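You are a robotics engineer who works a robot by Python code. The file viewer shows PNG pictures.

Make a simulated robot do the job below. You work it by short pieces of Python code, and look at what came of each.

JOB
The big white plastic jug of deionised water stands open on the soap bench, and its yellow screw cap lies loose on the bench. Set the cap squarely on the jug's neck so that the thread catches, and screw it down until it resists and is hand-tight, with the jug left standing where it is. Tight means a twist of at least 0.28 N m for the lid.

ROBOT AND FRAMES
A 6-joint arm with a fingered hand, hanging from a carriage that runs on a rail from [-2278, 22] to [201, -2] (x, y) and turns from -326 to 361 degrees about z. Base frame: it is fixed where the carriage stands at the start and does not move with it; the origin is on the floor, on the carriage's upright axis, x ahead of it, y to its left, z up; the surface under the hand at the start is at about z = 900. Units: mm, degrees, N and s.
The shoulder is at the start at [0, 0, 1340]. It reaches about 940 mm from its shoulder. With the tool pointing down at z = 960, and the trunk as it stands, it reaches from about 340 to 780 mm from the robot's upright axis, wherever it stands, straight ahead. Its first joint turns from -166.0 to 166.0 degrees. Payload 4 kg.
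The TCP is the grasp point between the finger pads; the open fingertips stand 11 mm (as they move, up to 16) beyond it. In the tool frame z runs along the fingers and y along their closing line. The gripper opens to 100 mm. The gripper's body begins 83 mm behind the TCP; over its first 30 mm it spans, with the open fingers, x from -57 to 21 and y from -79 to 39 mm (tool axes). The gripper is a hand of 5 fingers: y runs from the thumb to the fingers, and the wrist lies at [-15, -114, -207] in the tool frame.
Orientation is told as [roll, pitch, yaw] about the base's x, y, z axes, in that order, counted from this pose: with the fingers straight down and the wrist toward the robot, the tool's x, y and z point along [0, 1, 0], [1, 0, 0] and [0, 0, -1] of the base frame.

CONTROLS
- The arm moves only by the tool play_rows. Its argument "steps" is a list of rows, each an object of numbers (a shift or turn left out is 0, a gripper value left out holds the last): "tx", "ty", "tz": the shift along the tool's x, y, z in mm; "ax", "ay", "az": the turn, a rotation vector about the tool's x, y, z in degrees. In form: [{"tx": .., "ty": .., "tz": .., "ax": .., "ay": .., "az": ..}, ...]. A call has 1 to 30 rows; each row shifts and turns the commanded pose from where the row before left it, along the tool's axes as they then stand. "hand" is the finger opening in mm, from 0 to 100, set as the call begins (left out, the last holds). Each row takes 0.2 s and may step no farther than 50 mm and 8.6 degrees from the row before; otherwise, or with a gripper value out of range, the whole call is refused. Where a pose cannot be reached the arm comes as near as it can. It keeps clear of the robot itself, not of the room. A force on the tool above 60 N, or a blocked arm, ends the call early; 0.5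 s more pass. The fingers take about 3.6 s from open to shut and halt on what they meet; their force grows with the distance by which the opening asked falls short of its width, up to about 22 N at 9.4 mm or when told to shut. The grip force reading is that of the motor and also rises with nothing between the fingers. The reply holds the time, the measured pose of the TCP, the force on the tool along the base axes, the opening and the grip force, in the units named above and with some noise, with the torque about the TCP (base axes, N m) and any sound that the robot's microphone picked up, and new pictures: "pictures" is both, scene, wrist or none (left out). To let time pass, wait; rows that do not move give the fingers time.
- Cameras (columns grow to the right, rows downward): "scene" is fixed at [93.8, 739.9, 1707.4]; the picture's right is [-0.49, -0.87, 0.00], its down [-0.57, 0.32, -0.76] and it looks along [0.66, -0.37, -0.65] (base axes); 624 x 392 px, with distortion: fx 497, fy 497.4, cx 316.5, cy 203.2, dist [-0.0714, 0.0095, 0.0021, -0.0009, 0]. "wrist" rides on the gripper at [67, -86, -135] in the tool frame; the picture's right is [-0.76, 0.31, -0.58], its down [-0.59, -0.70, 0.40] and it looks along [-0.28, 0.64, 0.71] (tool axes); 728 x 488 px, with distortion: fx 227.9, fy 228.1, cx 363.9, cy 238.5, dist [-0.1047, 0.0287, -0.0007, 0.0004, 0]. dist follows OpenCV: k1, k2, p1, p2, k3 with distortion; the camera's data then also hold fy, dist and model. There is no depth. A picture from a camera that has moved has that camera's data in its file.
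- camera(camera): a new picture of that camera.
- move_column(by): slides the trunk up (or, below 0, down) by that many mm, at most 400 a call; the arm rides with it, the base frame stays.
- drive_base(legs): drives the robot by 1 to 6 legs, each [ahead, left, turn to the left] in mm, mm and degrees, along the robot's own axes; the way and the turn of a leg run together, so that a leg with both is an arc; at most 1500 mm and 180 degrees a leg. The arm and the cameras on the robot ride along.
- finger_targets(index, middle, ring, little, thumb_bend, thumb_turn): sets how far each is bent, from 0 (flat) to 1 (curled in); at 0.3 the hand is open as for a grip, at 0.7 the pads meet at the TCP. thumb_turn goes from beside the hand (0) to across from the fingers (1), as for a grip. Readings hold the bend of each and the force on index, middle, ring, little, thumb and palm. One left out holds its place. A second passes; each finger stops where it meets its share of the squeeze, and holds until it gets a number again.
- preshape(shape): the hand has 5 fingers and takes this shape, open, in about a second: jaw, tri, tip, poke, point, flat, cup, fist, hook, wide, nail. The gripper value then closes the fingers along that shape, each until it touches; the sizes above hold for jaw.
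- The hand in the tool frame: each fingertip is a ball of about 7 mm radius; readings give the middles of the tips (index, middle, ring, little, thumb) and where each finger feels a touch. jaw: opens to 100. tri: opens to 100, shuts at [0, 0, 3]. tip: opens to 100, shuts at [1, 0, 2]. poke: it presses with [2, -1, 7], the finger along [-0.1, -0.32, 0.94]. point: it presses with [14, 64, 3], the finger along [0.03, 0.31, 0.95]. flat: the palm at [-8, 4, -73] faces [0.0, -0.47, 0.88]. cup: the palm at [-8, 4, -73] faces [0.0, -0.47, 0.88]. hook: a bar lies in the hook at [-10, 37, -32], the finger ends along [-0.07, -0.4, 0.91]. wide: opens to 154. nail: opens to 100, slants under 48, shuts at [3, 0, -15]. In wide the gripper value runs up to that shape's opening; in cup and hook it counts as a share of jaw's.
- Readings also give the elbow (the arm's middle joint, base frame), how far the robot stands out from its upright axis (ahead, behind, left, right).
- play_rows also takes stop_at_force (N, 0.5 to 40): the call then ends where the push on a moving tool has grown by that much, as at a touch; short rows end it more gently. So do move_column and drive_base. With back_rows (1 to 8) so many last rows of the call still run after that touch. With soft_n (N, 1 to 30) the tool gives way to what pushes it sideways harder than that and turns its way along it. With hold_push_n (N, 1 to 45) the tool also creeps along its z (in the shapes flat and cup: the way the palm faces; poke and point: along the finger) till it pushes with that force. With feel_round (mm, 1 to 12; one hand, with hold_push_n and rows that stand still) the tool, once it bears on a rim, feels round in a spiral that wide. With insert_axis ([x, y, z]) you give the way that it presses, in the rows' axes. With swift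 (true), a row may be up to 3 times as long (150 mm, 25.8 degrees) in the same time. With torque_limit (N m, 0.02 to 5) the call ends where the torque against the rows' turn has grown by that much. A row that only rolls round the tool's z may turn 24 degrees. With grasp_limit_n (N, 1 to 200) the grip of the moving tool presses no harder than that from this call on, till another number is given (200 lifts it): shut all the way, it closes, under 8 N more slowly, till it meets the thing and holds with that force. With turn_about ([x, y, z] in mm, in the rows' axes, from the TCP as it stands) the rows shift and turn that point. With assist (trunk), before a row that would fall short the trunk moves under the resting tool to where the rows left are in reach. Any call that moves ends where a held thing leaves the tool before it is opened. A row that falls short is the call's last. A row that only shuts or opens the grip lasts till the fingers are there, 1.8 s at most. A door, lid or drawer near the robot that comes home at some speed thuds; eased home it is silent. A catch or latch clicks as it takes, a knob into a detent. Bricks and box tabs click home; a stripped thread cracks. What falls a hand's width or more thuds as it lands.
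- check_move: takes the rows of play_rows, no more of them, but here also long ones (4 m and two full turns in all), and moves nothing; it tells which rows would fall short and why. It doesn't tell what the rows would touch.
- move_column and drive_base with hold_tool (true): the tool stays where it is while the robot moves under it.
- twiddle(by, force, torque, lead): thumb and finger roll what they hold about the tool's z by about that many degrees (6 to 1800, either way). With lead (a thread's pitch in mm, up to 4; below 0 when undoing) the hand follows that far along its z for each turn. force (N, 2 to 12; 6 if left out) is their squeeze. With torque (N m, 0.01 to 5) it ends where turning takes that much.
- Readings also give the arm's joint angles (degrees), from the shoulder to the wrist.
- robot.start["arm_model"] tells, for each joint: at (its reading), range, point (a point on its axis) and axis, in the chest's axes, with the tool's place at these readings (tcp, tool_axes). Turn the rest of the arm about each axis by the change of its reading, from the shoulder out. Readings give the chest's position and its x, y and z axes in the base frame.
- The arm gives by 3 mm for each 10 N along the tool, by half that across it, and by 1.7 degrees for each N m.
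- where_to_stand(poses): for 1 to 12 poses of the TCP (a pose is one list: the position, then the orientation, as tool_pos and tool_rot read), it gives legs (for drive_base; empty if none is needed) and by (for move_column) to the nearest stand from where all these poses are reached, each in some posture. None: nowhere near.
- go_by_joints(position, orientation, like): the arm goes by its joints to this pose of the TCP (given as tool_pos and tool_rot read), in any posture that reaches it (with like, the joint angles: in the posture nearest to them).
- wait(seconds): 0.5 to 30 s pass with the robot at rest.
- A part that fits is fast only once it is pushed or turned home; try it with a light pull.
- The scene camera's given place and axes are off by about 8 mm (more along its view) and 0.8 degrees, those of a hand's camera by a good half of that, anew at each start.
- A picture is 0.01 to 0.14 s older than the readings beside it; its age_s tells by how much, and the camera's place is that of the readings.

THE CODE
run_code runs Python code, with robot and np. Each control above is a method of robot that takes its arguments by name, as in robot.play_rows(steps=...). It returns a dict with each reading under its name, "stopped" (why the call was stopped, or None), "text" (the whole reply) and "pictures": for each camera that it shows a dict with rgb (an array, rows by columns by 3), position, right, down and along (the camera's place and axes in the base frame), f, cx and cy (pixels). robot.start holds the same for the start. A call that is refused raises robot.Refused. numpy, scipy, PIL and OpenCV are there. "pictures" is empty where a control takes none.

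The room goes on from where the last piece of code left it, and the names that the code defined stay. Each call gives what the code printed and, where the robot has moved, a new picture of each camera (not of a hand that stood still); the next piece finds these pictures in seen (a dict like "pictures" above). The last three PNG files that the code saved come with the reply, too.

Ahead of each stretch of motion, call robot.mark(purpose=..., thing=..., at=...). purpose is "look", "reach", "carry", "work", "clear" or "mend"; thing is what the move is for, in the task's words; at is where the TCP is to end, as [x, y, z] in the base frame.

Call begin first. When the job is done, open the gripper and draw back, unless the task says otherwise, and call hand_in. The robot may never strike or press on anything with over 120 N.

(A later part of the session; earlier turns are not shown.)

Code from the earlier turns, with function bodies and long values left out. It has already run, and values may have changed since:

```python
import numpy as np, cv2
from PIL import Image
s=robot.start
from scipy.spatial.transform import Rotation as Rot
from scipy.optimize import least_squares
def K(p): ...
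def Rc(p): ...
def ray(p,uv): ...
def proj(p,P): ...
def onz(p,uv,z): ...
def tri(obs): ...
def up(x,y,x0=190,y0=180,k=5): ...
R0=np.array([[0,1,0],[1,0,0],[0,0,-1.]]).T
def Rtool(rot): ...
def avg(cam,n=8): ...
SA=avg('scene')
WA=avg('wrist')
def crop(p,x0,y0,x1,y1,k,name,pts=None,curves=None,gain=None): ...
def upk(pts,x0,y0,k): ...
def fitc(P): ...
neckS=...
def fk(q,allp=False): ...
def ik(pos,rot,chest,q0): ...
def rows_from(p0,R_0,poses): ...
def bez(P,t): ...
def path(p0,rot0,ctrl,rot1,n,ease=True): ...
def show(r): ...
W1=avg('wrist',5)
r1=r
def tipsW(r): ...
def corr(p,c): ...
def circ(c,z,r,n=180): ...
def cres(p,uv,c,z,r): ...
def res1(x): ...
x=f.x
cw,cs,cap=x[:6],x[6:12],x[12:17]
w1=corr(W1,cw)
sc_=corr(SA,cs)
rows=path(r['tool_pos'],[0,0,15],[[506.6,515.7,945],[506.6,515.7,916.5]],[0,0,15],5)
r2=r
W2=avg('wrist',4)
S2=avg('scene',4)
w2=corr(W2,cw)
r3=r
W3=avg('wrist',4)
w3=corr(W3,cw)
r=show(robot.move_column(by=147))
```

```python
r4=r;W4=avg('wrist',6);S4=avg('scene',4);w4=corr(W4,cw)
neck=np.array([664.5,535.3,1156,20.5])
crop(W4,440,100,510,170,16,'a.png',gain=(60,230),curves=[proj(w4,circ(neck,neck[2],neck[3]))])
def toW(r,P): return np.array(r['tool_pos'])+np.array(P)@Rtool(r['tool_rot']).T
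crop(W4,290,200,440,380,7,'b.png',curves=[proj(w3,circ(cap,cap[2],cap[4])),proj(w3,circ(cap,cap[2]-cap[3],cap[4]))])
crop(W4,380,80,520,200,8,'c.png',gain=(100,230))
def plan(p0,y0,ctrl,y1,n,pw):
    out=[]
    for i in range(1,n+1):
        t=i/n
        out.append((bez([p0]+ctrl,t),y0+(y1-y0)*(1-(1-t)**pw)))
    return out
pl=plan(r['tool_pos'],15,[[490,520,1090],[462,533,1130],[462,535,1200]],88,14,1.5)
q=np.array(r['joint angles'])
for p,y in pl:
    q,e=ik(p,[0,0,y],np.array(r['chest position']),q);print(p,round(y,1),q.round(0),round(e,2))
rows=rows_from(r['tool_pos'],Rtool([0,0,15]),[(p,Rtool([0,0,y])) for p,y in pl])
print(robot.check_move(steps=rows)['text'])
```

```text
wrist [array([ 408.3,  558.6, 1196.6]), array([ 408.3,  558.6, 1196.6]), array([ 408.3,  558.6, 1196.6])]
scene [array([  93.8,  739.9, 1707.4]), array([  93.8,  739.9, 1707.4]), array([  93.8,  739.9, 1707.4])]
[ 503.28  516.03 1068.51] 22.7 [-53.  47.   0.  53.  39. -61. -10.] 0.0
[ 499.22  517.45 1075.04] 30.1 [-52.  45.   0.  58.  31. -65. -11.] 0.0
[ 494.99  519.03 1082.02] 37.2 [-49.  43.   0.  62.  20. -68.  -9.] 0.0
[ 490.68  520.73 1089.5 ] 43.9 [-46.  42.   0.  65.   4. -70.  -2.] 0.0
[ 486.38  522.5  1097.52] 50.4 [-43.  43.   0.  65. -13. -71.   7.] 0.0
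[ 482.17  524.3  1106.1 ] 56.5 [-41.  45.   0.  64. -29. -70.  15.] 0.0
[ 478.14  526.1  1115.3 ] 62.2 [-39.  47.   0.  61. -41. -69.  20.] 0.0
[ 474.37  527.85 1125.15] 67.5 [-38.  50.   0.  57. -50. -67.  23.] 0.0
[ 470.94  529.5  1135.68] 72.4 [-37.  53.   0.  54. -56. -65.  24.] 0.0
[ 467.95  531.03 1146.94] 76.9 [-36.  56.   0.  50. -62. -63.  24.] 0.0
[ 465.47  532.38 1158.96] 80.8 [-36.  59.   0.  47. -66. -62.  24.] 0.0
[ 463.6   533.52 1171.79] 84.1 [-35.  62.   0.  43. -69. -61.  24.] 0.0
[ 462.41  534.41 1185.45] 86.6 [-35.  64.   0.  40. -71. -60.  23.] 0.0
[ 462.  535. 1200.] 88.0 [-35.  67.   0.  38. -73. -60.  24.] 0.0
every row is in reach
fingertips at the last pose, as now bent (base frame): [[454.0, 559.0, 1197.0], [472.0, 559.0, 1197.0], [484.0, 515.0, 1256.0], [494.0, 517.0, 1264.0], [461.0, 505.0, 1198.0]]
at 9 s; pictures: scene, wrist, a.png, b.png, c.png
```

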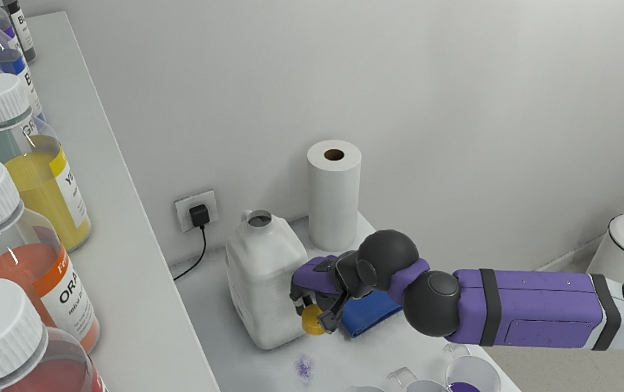

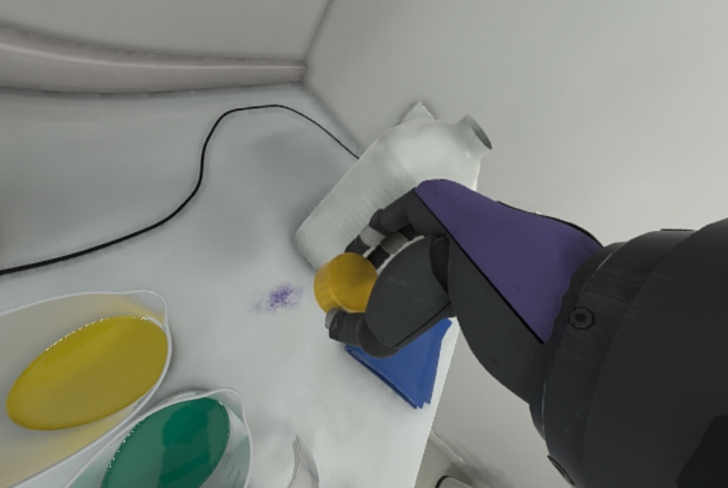

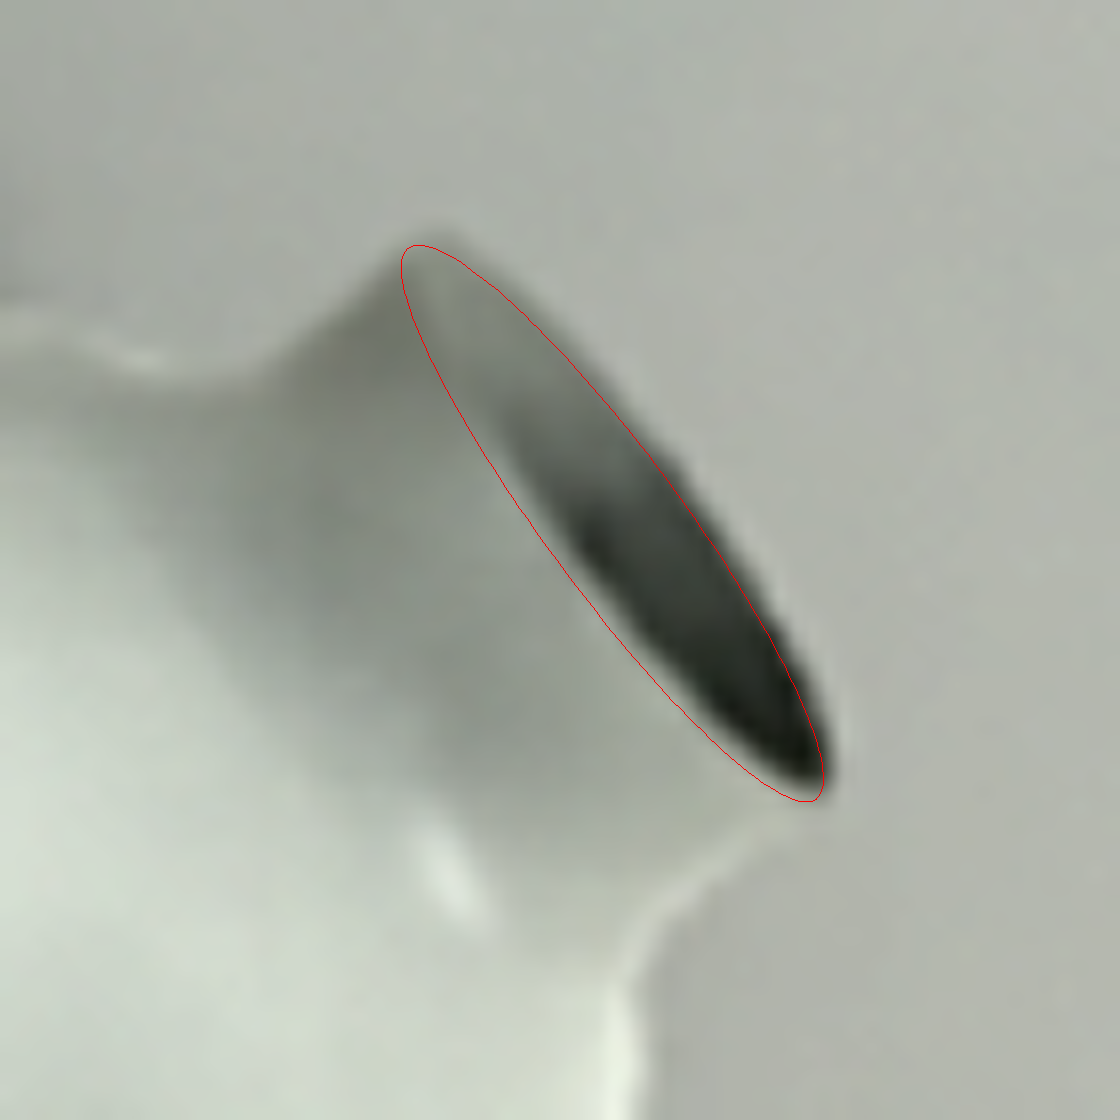

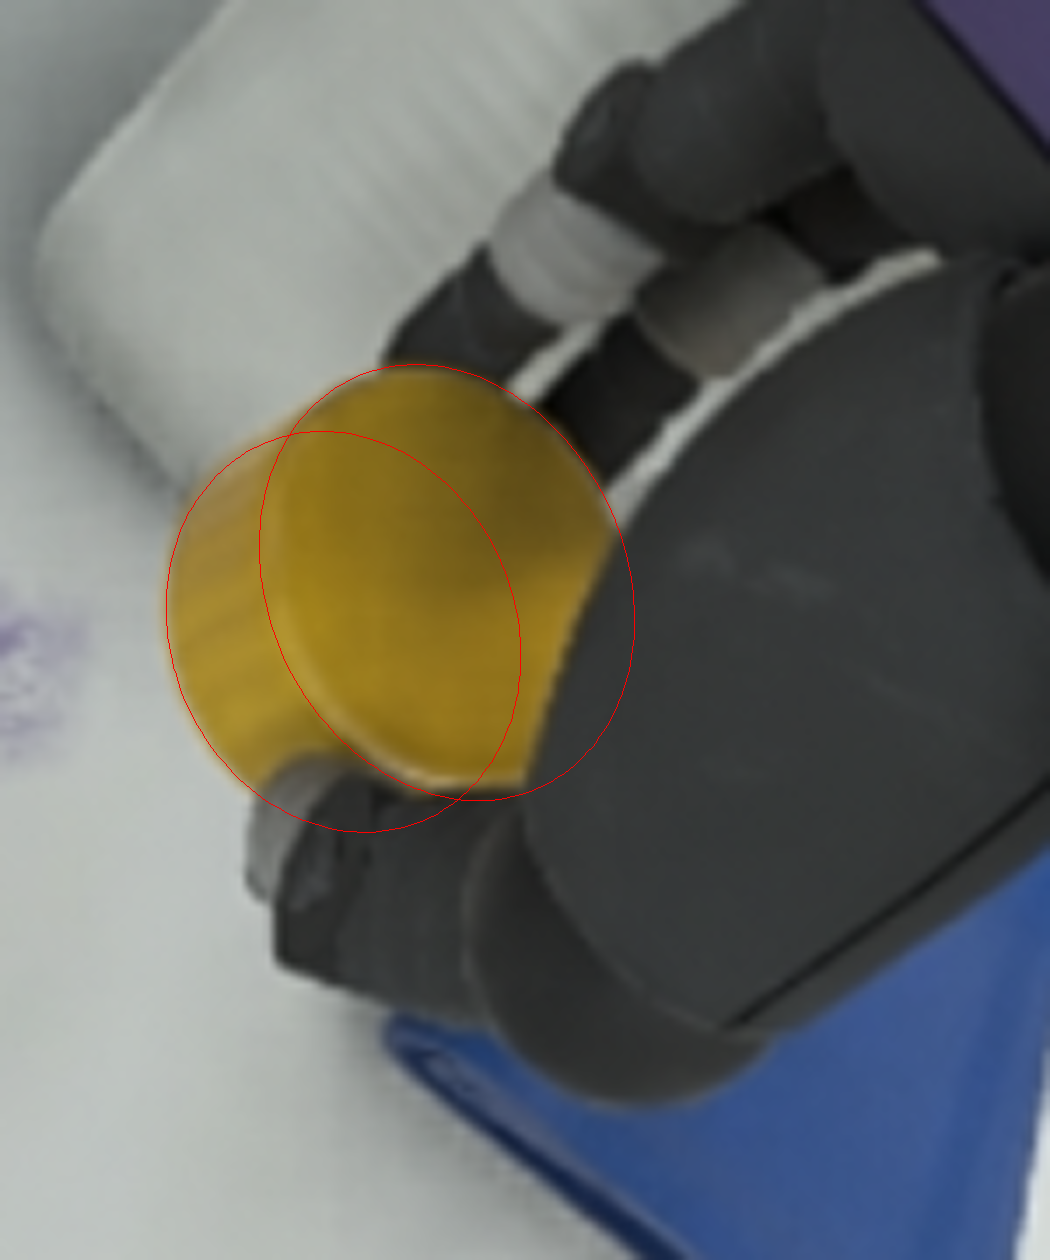

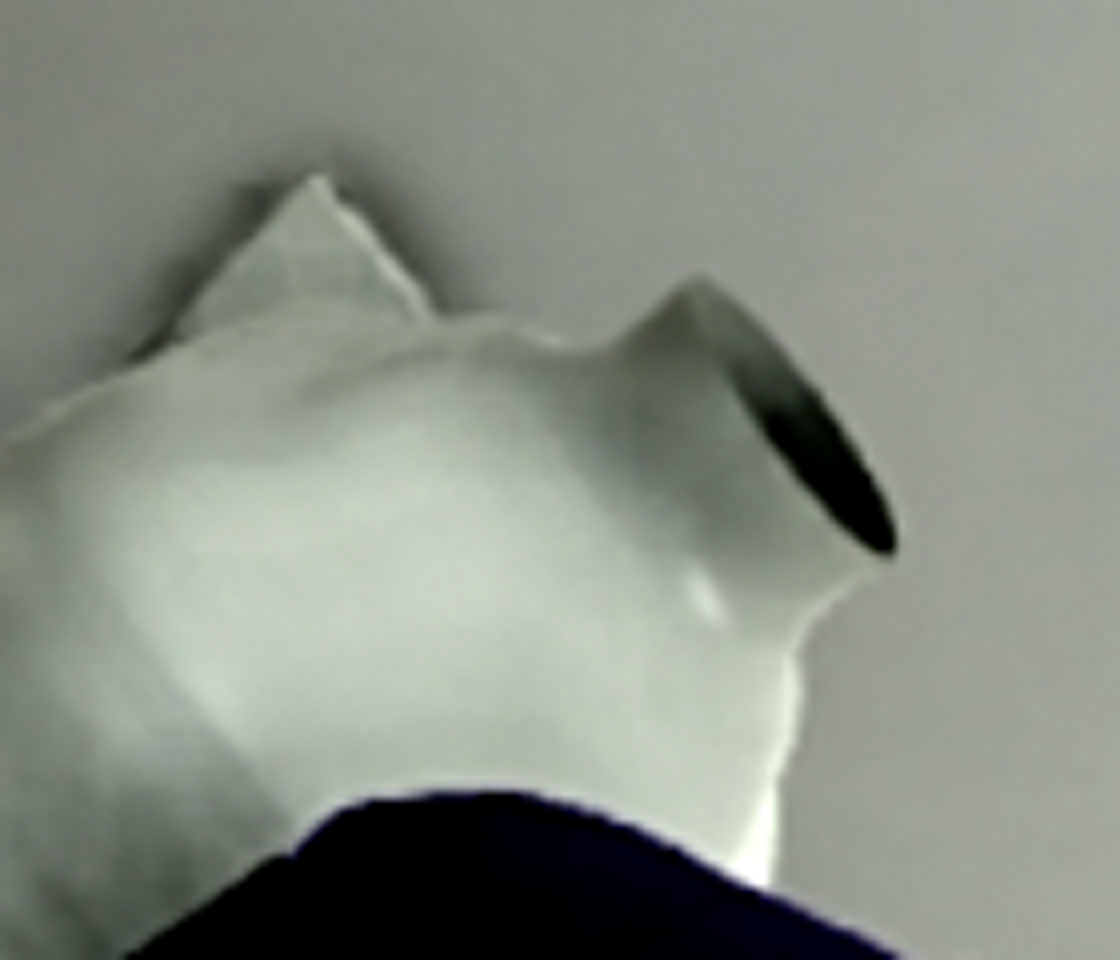

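```python
r=show(robot.play_rows(steps=rows));r5=r
W5=avg('wrist',3);S5=avg('scene',3)
if r['stopped'] is None and r['tool_pos'][2]>1195 and r['grasp_force']>15:
    r=show(robot.drive_base(legs=[[200,0,0]]));r6=r
    W6=avg('wrist',6);S6=avg('scene',6);w6=corr(W6,cw)
    neck=np.array([664,535.5,1157,20.8])
    crop(W6,270,220,420,380,7,'a.png',curves=[proj(w6,circ(neck,neck[2],neck[3])),proj(w3,circ(cap,cap[2]-cap[3],cap[4]))])
    crop(S6,215,150,315,250,11,'b.png',pts=proj(sc_,tipsW(r)))
```

```text
time_s: 11.8
tool_pos: [461.5, 534.9, 1203.3]
tool_rot: [-0.3, -0.2, 87.9]
force: [0.2, 0.4, 0.6]
moment: [0.02, -0.03, 0.04]
opening: 35.9
grasp_force: 22.5
shape: tri
bend: [0.56, 0.57, 1.0, 1.0, 0.55, 1.0]
finger forces: [10.4, 10.1, 0.0, 0.1, 20.9, 0.0]
fingertips: [[9.2, 23.4, 3.5], [-8.5, 23.6, 4.2], [-23.6, -19.5, -54.9], [-31.9, -16.9, -62.3], [0.3, -30.1, 3.2]]
touch: [[7.1, 19.7, 3.7], [-6.6, 20.5, 3.9], -, -, [0.0, -25.4, 2.9]]
joint angles: [-34.8, 66.5, 0.0, 39.1, -74.0, -60.1, 25.0]
elbow: [291.5, 202.9, 1373.1]
joints allow a turn about the tool's z of: [30.0, -10.0]
trunk travel left (down, up): [-599.0, 1.0]
robot x, y, heading: [-2.6, -0.3, -0.2]
stands out: [554.0, 99.0, 592.0, 99.0]
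chest position: [0.2, -0.8, 1485.2]
chest axes: [[1.0, 0.0, 0.0001], [0.0, 1.0, 0.0], [-0.0001, 0.0, 1.0]]
wrist [array([ 389.8,  452.4, 1336. ]), array([ 389.8,  452.4, 1336. ]), array([ 389.8,  452.4, 1336. ])]
scene [array([  93.8,  739.9, 1707.4]), array([  93.8,  739.9, 1707.4]), array([  93.8,  739.9, 1707.4])]
time_s: 13.6
tool_pos: [659.1, 532.2, 1202.0]
tool_rot: [-0.3, -0.2, 87.9]
force: [0.4, -0.7, -0.1]
moment: [0.04, -0.01, -0.01]
opening: 35.3
grasp_force: 22.0
shape: tri
bend: [0.56, 0.56, 1.0, 1.0, 0.55, 1.0]
finger forces: [12.4, 11.9, 0.0, 0.1, 21.5, 0.0]
fingertips: [[9.2, 23.4, 3.5], [-7.4, 24.6, 4.1], [-23.6, -19.5, -54.9], [-31.9, -16.9, -62.3], [-1.4, -30.1, 2.7]]
touch: [[6.9, 21.6, 3.6], [-6.8, 21.0, 3.3], -, -, [-0.1, -24.1, 2.1]]
joint angles: [-34.8, 66.5, 0.0, 39.1, -74.0, -60.1, 25.1]
elbow: [491.4, 201.9, 1372.6]
trunk travel left (down, up): [-599.0, 1.0]
robot x, y, heading: [197.6, -3.7, 0.3]
stands out: [553.0, 99.0, 592.0, 99.0]
chest position: [197.4, -2.5, 1486.3]
chest axes: [[1.0, 0.0011, 0.0], [-0.0011, 1.0, 0.0], [0.0, 0.0, 1.0]]
wrist [array([ 588.6,  450.7, 1335.5]), array([ 588.6,  450.7, 1335.5]), array([ 588.6,  450.7, 1335.5])]
scene [array([  93.8,  739.9, 1707.4]), array([  93.8,  739.9, 1707.4]), array([  93.8,  739.9, 1707.4])]
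at 14 s; pictures: scene, wrist, a.png, b.png
```

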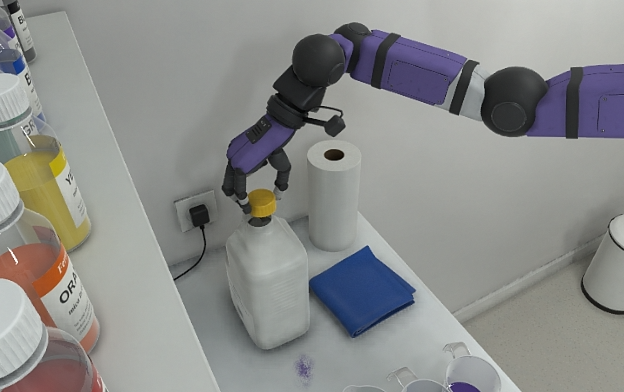

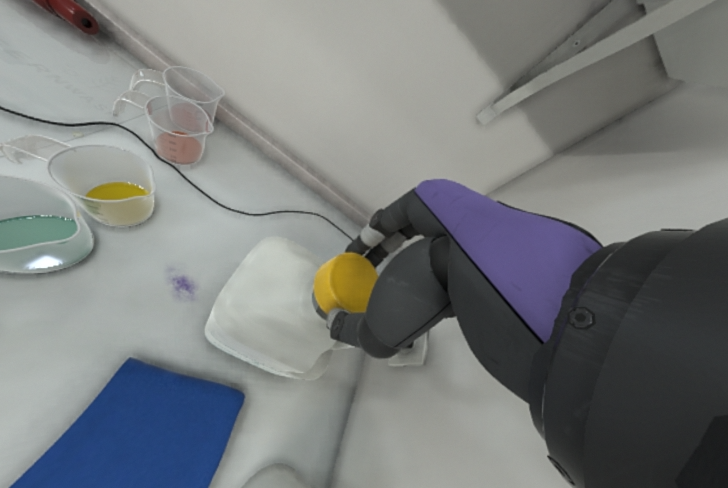

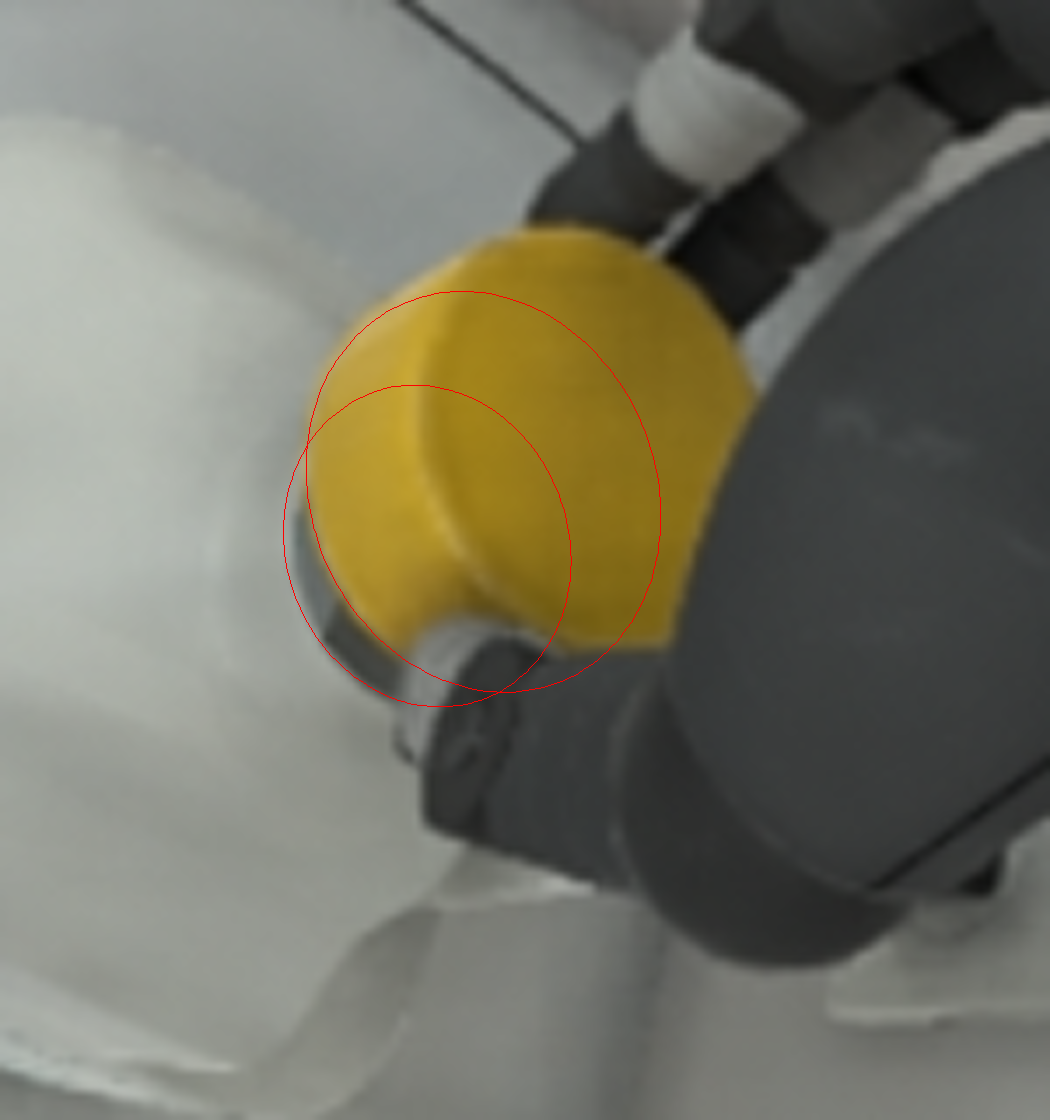

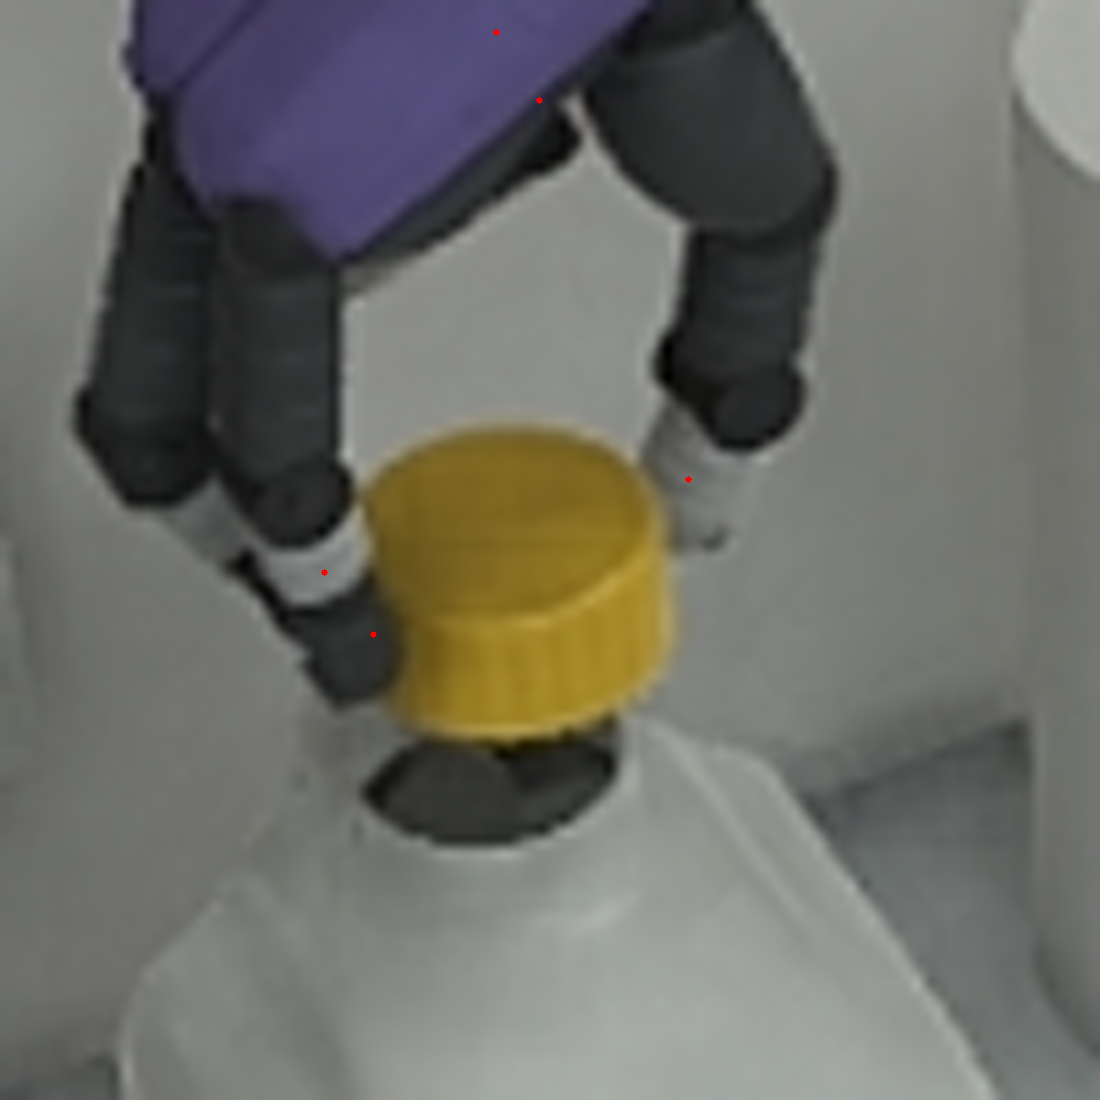

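```python
w5=corr(W5,cw)
u=proj(w5,neck[:3])[0];print(u)
Image.fromarray(W5['rgb']).resize((728*2,488*2),Image.LANCZOS).save('a.png')
capT=(np.array([cap[0],cap[1],cap[2]])-r3['tool_pos'])@Rtool(r3['tool_rot']);print(capT)
def capcurves(p,r): return [proj(p,toW(r,circ(capT,capT[2],cap[4]))),proj(p,toW(r,circ(capT,capT[2]+cap[3],cap[4])))]
crop(S6,240,182,290,238,20,'b.png',curves=capcurves(sc_,r6)+[proj(sc_,circ(neck,neck[2],neck[3]))])
u=proj(sc_,r5['tool_pos'])[0].round().astype(int);print(u)
crop(S5,u[0]-28,u[1]-25,u[0]+28,u[1]+31,20,'c.png',curves=capcurves(sc_,r5))
```

```text
[464.15 372.89]
[ 0.64 -0.88 -4.92]
[319 282]
at 14 s; pictures: a.png, b.png, c.png
```

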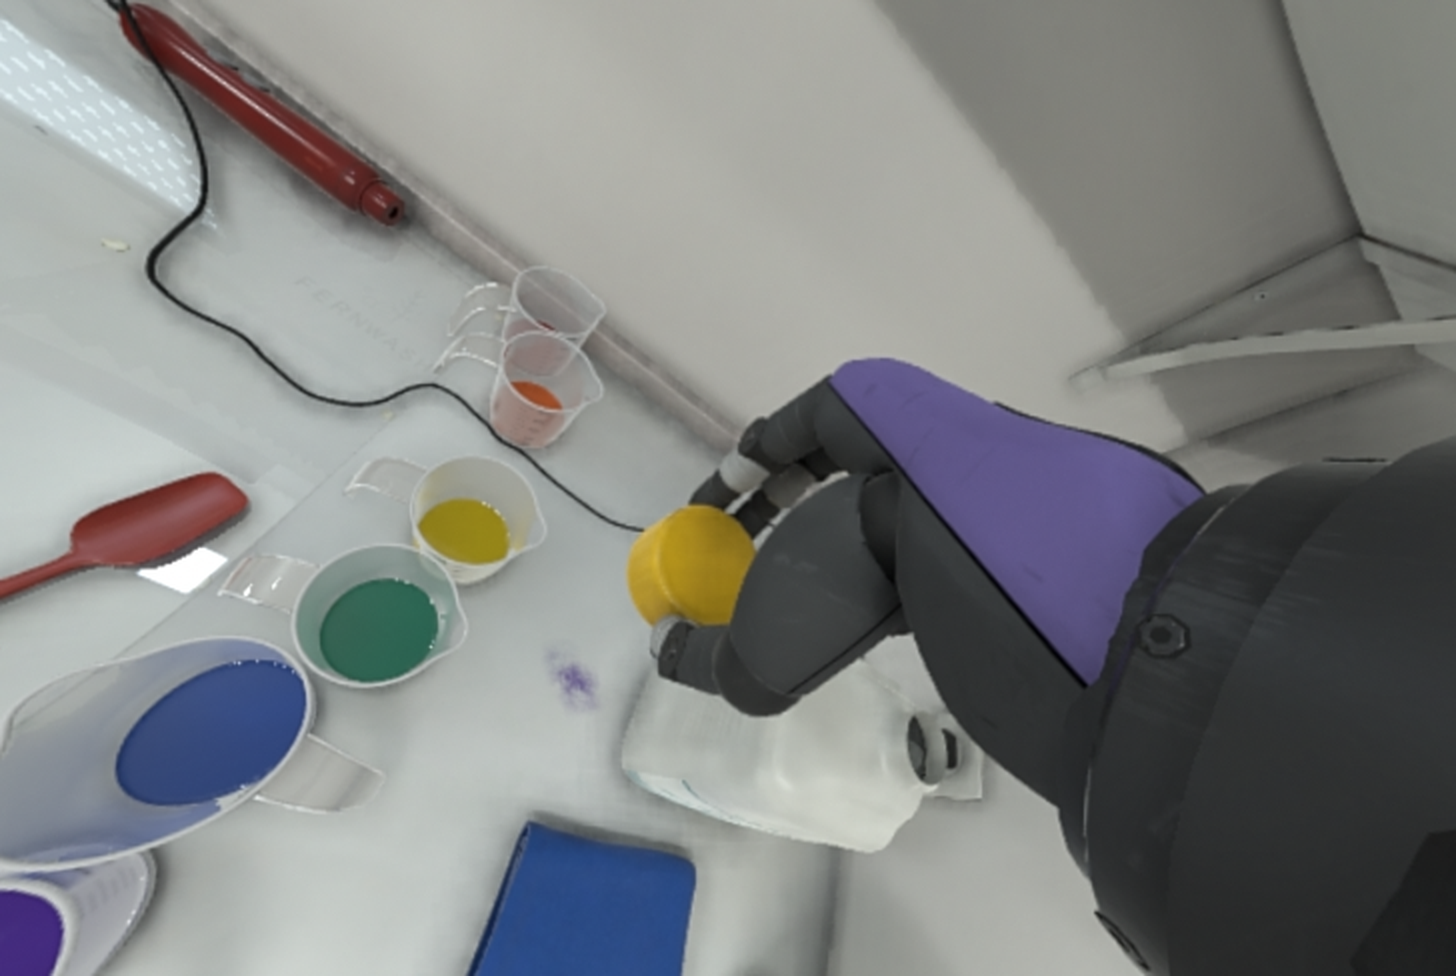

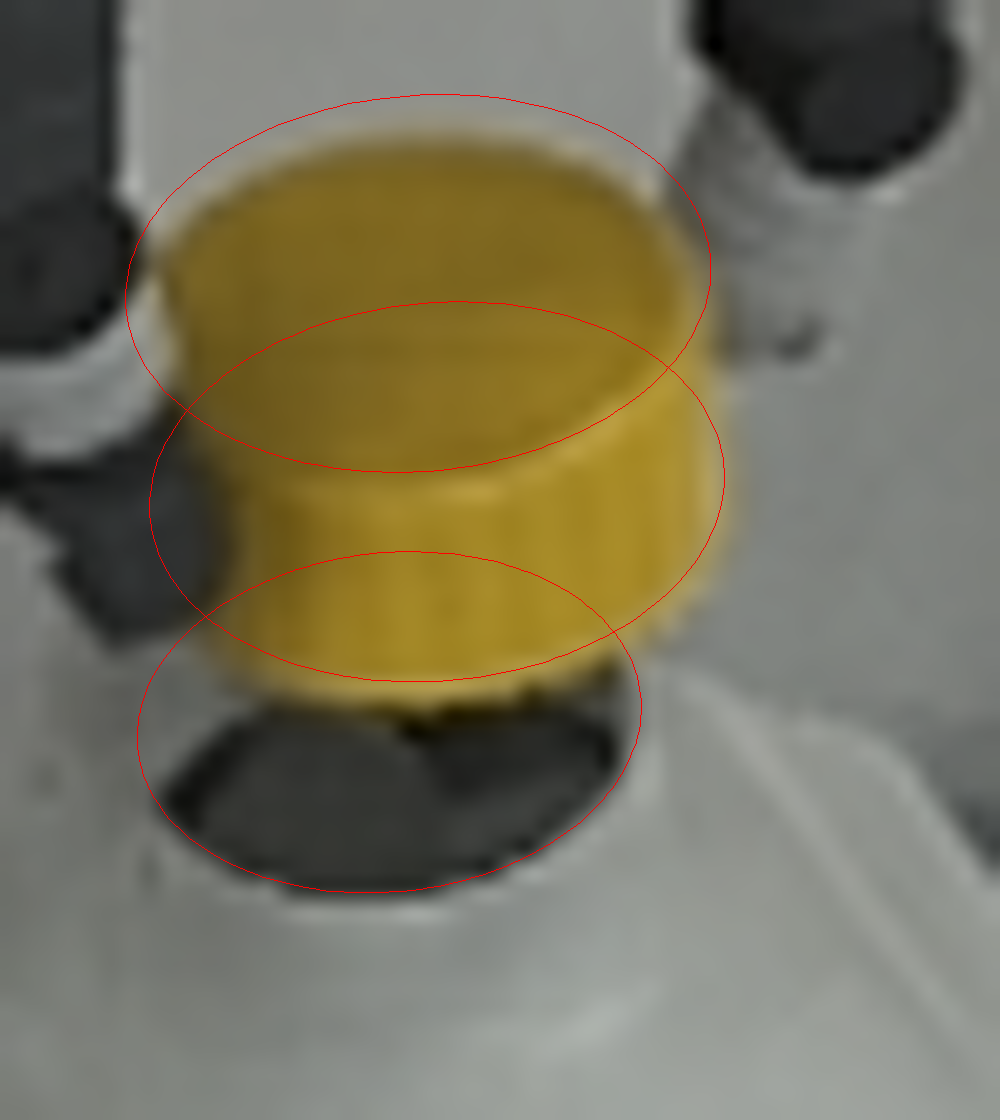

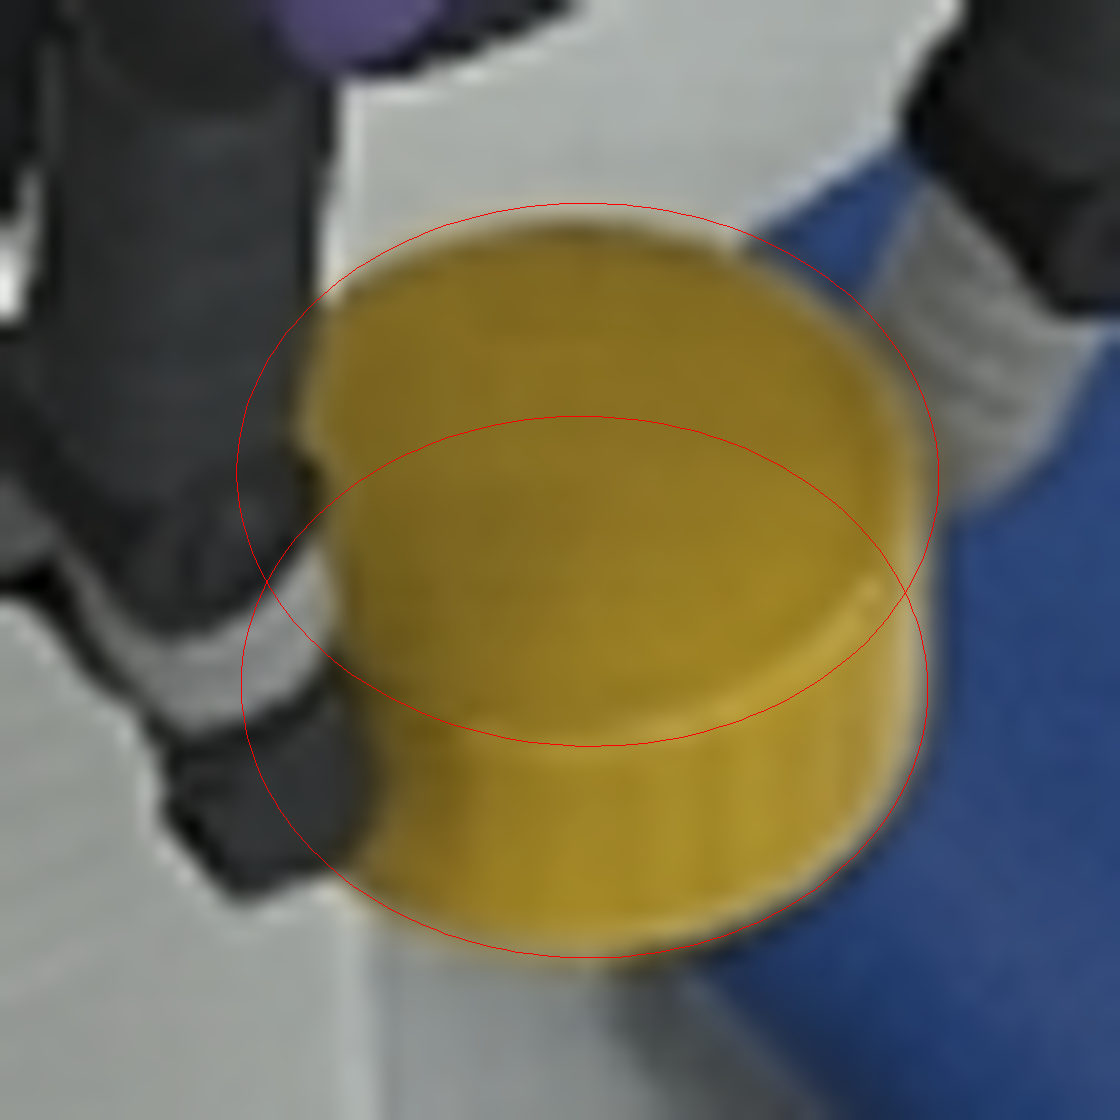

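```python
crop(W5,435,345,500,410,17,'a.png',curves=[proj(w5,circ(neck,neck[2],neck[3]))])
crop(W6,298,275,348,330,20,'b.png',gain=(40,220))
u4=proj(sc_,r4['tool_pos'])[0].round().astype(int);print(u4)
crop(S4,u4[0]-28,u4[1]-25,u4[0]+28,u4[1]+31,20,'c.png',curves=capcurves(sc_,r4))
for W,rr in ((WA,s),(W1,r1),(W2,r2),(W3,r3),(W4,r4),(W5,r5),(W6,r6)):
    p,R=fk(rr['joint angles'])
    print((W['position']-rr['tool_pos'])@Rtool(rr['tool_rot']), p+rr['chest position']-rr['tool_pos'], (Rc(W)@Rtool(rr['tool_rot']))[2]*100)
```

```text
[316 316]
[  66.45  -86.28 -132.8 ] [ 0.21 -2.2  -0.15] [-28.45  64.09  71.3 ]
[  67.97  -86.82 -133.2 ] [ 0.05 -1.49 -0.15] [-28.59  64.33  71.02]
[  66.3   -85.61 -134.3 ] [ 0.2  -2.31  0.45] [-28.19  64.32  71.2 ]
[  66.8   -85.17 -134.  ] [ 0.19 -1.83  0.14] [-28.38  64.13  71.29]
[  67.88  -84.57 -133.91] [ 0.69 -0.53  0.37] [-28.33  64.23  71.23]
[  67.93  -84.61 -133.35] [ 0.74 -1.56 -1.79] [-28.31  64.04  71.4 ]
[  66.76  -83.56 -134.14] [ 0.28 -0.53  0.62] [-28.    63.96  71.58]
at 14 s; pictures: a.png, b.png, c.png
```

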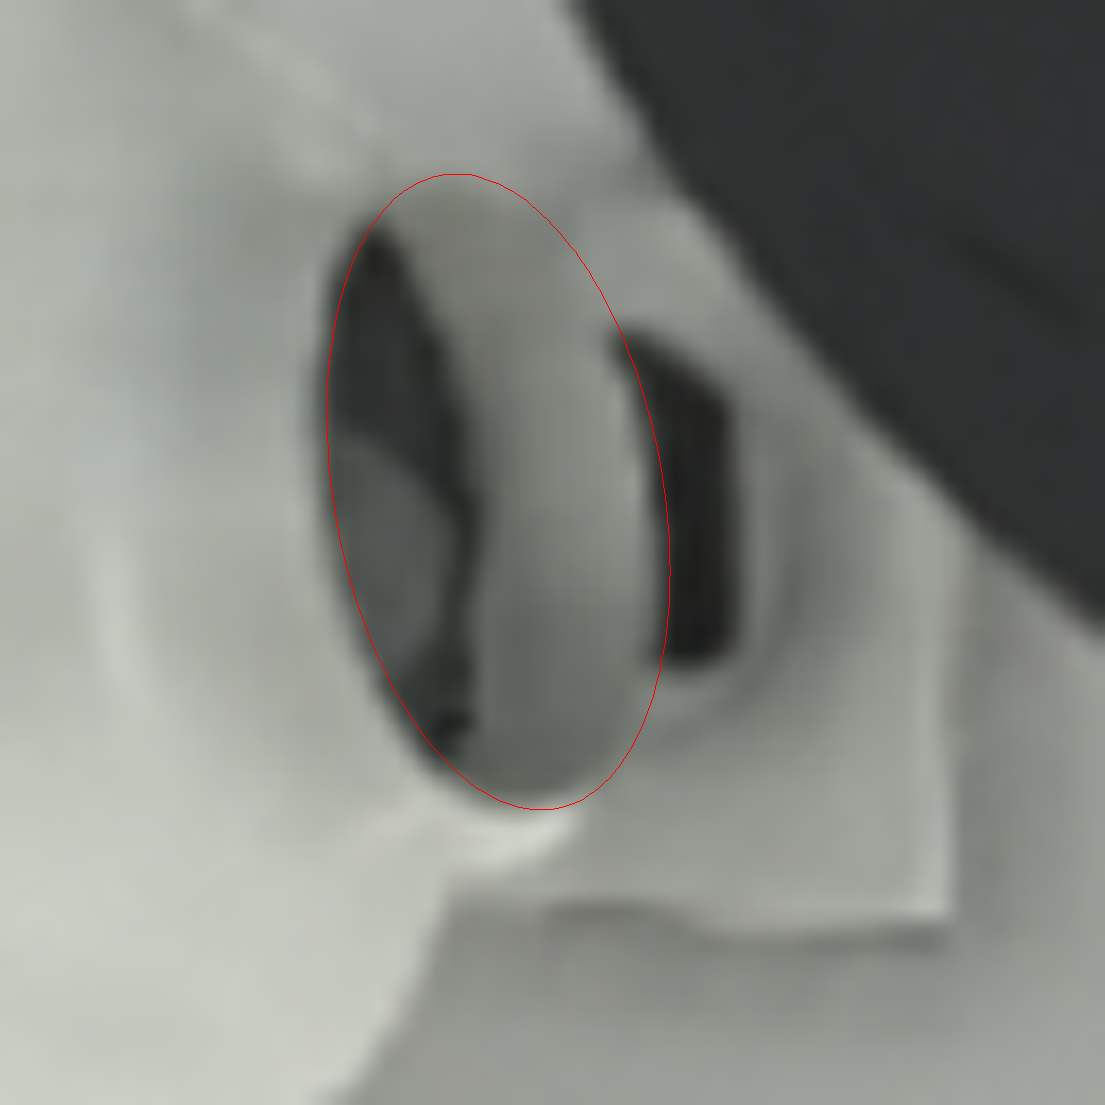

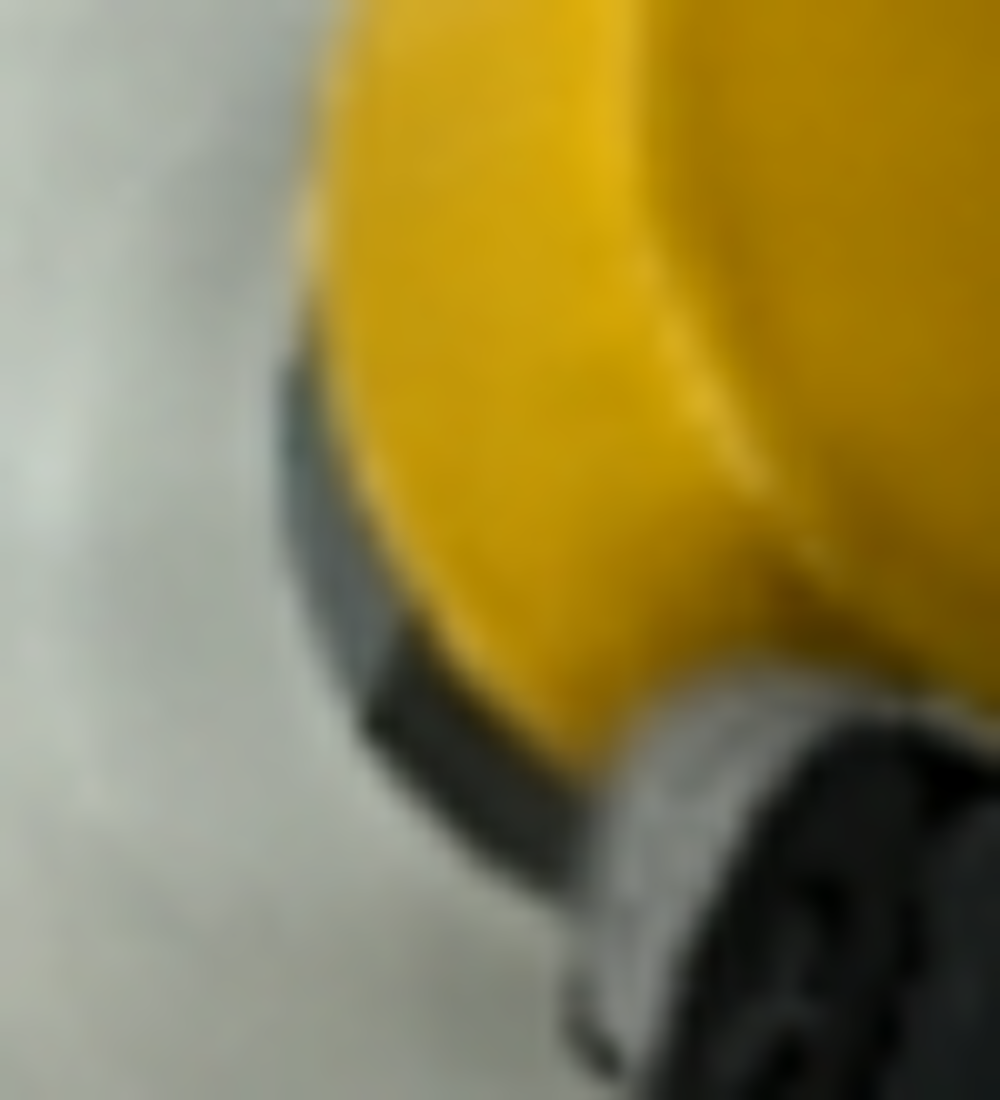

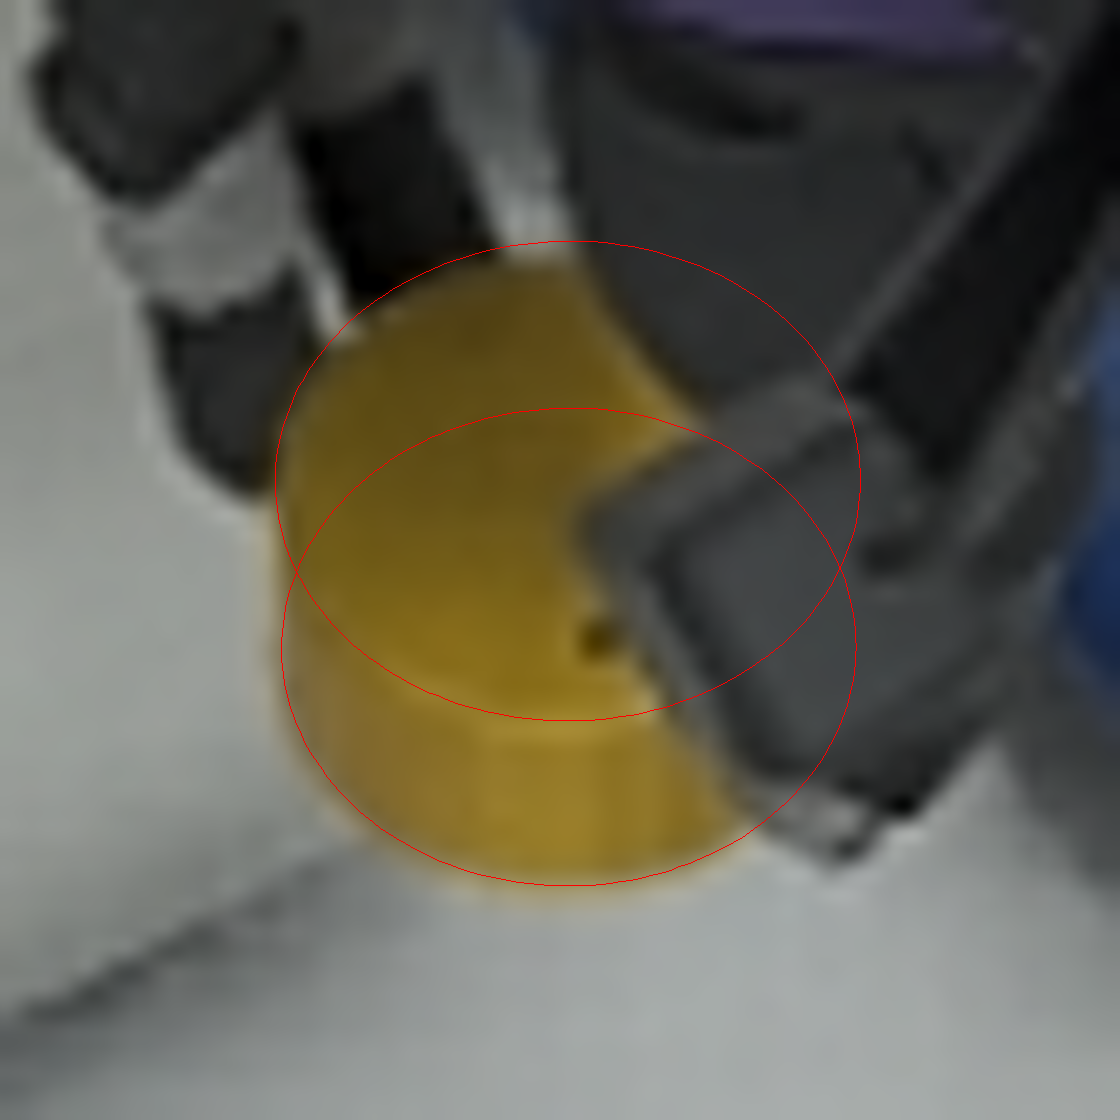

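```python
prs=((WA,s),(W1,r1),(W2,r2),(W3,r3),(W4,r4),(W5,r5),(W6,r6))
def orth(R): U,_,V=np.linalg.svd(R);return U@V
RCT=orth(np.mean([Rc(W)@Rtool(rr['tool_rot']) for W,rr in prs],0));PCT=np.mean([(W['position']-rr['tool_pos'])@Rtool(rr['tool_rot']) for W,rr in prs],0)
def toolcam(W):
    R=orth(Rc(W)).T@RCT;return W['position']-R@PCT,R
def rpy(R): return Rot.from_matrix(R@R0.T).as_euler('xyz',degrees=True)
for W,rr in prs:
    p,R=toolcam(W);pf,Rf=fk(rr['joint angles']);print(p,rpy(R),p-pf,rpy(R)-rpy(orth(Rf)))
neckW4=upk([(500,275),(600,375),(690,480),(770,605),(825,730),(825,790),(760,765),(680,690),(600,600),(530,495)],440,100,16)
neckW5=upk([(345,240),(320,350),(320,480),(345,600),(385,700),(440,778),(520,806),(585,790),(655,640),(650,500),(620,370),(450,180)],435,345,17)
neckW6=upk([(277,380),(278,500),(305,610),(355,720),(430,810),(520,885)],298,275,20)
cW6t=upk([(560,224),(620,234),(690,282),(740,360),(500,240),(620,650),(660,648)],270,220,7)
cW6b=np.r_[upk([(318,80),(308,200),(322,350),(355,480),(410,600),(480,700),(555,775)],298,275,20),upk([(345,335)],270,220,7)]
cS6t=upk([(430,133),(330,145),(240,183),(175,235),(540,145),(620,185),(680,245)],240,182,20)
cS6h=upk([(400,497),(480,490),(560,460),(620,420)],240,182,20)
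cS6b=upk([(260,688),(340,708),(420,714),(500,700),(590,667),(670,615),(720,550),(732,480)],240,182,20)
cS5t=upk([(570,221),(460,237),(370,277),(680,233),(790,280),(880,360)],291,257,20)
cS5h=upk([(570,752),(700,730),(800,675),(875,595)],291,257,20)
cS5b=upk([(400,925),(500,955),(600,960),(720,938),(820,885),(900,795),(930,700)],291,257,20)
cS4t=upk([(540,258),(450,275),(350,335),(295,420)],288,291,20)
cS4b=upk([(272,680),(310,780),(400,860),(550,895),(680,878)],288,291,20)
def c3res(p,uv,C):
    a=proj(p,C);uv=np.atleast_2d(uv);i=np.argmin(((uv[:,None]-(a[None,:-1]+a[None,1:])/2)**2).sum(2),1)
    t=a[i+1]-a[i];t/=np.linalg.norm(t,axis=1)[:,None];e=uv-a[i];return e[:,0]*t[:,1]-e[:,1]*t[:,0]
def capcirc(T,h,dz,rad):
    P=circ([0,0],dz,rad,240)@Rot.from_rotvec([h[3],h[4],0],degrees=True).as_matrix().T+h[:3]
    return T[0]+P@T[1].T
def shifted(W,d): q=dict(W);q['position']=W['position']+d;return q
def res2(y):
    x=y[:26];cw,cs,cap=x[:6],x[6:12],x[12:17];nk=y[26:30];h=y[30:35];D=y[35:44].reshape(3,3);rt=y[44]
    o=[res1(x),D.ravel()/.6,[(rt-22.5)/.5]]
    Ws=[shifted(W,d) for W,d in zip((W4,W5,W6),D)];sc=corr(SA,cs)
    o.append(cres(sc,neckS,nk,nk[2],nk[3])/.4)
    for W,uv in zip(Ws,(neckW4,neckW5,neckW6)): o.append(c3res(corr(W,cw),uv,circ(nk,nk[2],nk[3],240))/.5)
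    T=[toolcam(W) for W in Ws]
    for p,t,a,b in ((corr(Ws[2],cw),T[2],cW6t,cW6b),(sc,T[2],np.r_[cS6t,cS6h],cS6b),(sc,T[1],np.r_[cS5t,cS5h],cS5b),(sc,T[0],cS4t,cS4b)):
        o+=[c3res(p,a,capcirc(t,h,0,rt))/.4,c3res(p,b,capcirc(t,h,cap[3],cap[4]))/.4]
    return np.concatenate(o)
y0=np.r_[x,neck,capT,0,0,np.zeros(9),22.5]
f=least_squares(res2,y0,loss='soft_l1');y=f.x;sd=np.sqrt(np.diag(np.linalg.inv(f.jac.T@f.jac)))
print(f.cost,len(f.fun));print('cw',y[:6],'cs',y[6:12],'cap',y[12:17]);print('neck',y[26:30],sd[26:30]);print('held',y[30:35],sd[30:35],y[35:])
cw,cs,cap,neck,held=y[:6],y[6:12],y[12:17],y[26:30],y[30:35];sc_=corr(SA,cs)
T6=toolcam(shifted(W6,y[41:44]));cb=capcirc(T6,held,cap[3],1)[:-1].mean(0);print('tool',T6[0],rpy(T6[1]),'cap bottom',cb,'to neck',neck[:3]-cb)
```

```text
[525.09 403.84 981.2 ] [ 0.02  0.   -0.04] [  -0.92    0.14 1339.05] [-0.02 -0.06 -0.03]
[500.72 517.56 954.91] [-0.25  0.07 15.04] [  -0.83    0.15 1339.96] [-0.11 -0.14  0.05]
[506.42 516.83 916.84] [ 0.01  0.12 15.11] [   0.42    0.44 1340.1 ] [ 0.12 -0.11  0.09]
[507.76 514.83 917.38] [-0.09  0.24 15.05] [   0.47    0.16 1340.04] [-0.01  0.04 -0.02]
[ 507.71  515.66 1062.75] [-0.06  0.17 15.05] [   0.12    0.58 1485.17] [-0.02  0.07 -0.03]
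[ 460.62  535.29 1202.75] [-0.15 -0.16 87.75] [  -1.42    1.15 1486.44] [ 0.08 -0.11 -0.03]
[ 658.96  533.53 1201.97] [-0.08 -0.04 87.93] [ 196.99   -0.64 1485.64] [0.09 0.02 0.23]
27.648952877846288 210
cw [ 7.16  0.68 -0.05 -0.13 -0.19 -0.5 ] cs [  1.54  -1.01 -13.79   0.5    0.34  -0.01] cap [506.92 515.44 921.08  21.98  23.22]
neck [ 665.16  534.71 1156.66   20.67] [0.93 0.7  1.21 0.21]
held [ 1.54 -1.34 -5.66  1.73  1.03] [0.62 0.8  1.31 1.05 0.76] [-0.8  -0.39  0.2   1.25  0.04  0.25 -0.22  0.01 -0.78 22.57]
tool [ 658.74  533.54 1201.19] [-0.08 -0.04 87.93] cap bottom [ 656.76  531.62 1184.88] to neck [  8.41   3.1  -28.22]
at 14 s; pictures: none, as the robot has not moved
```

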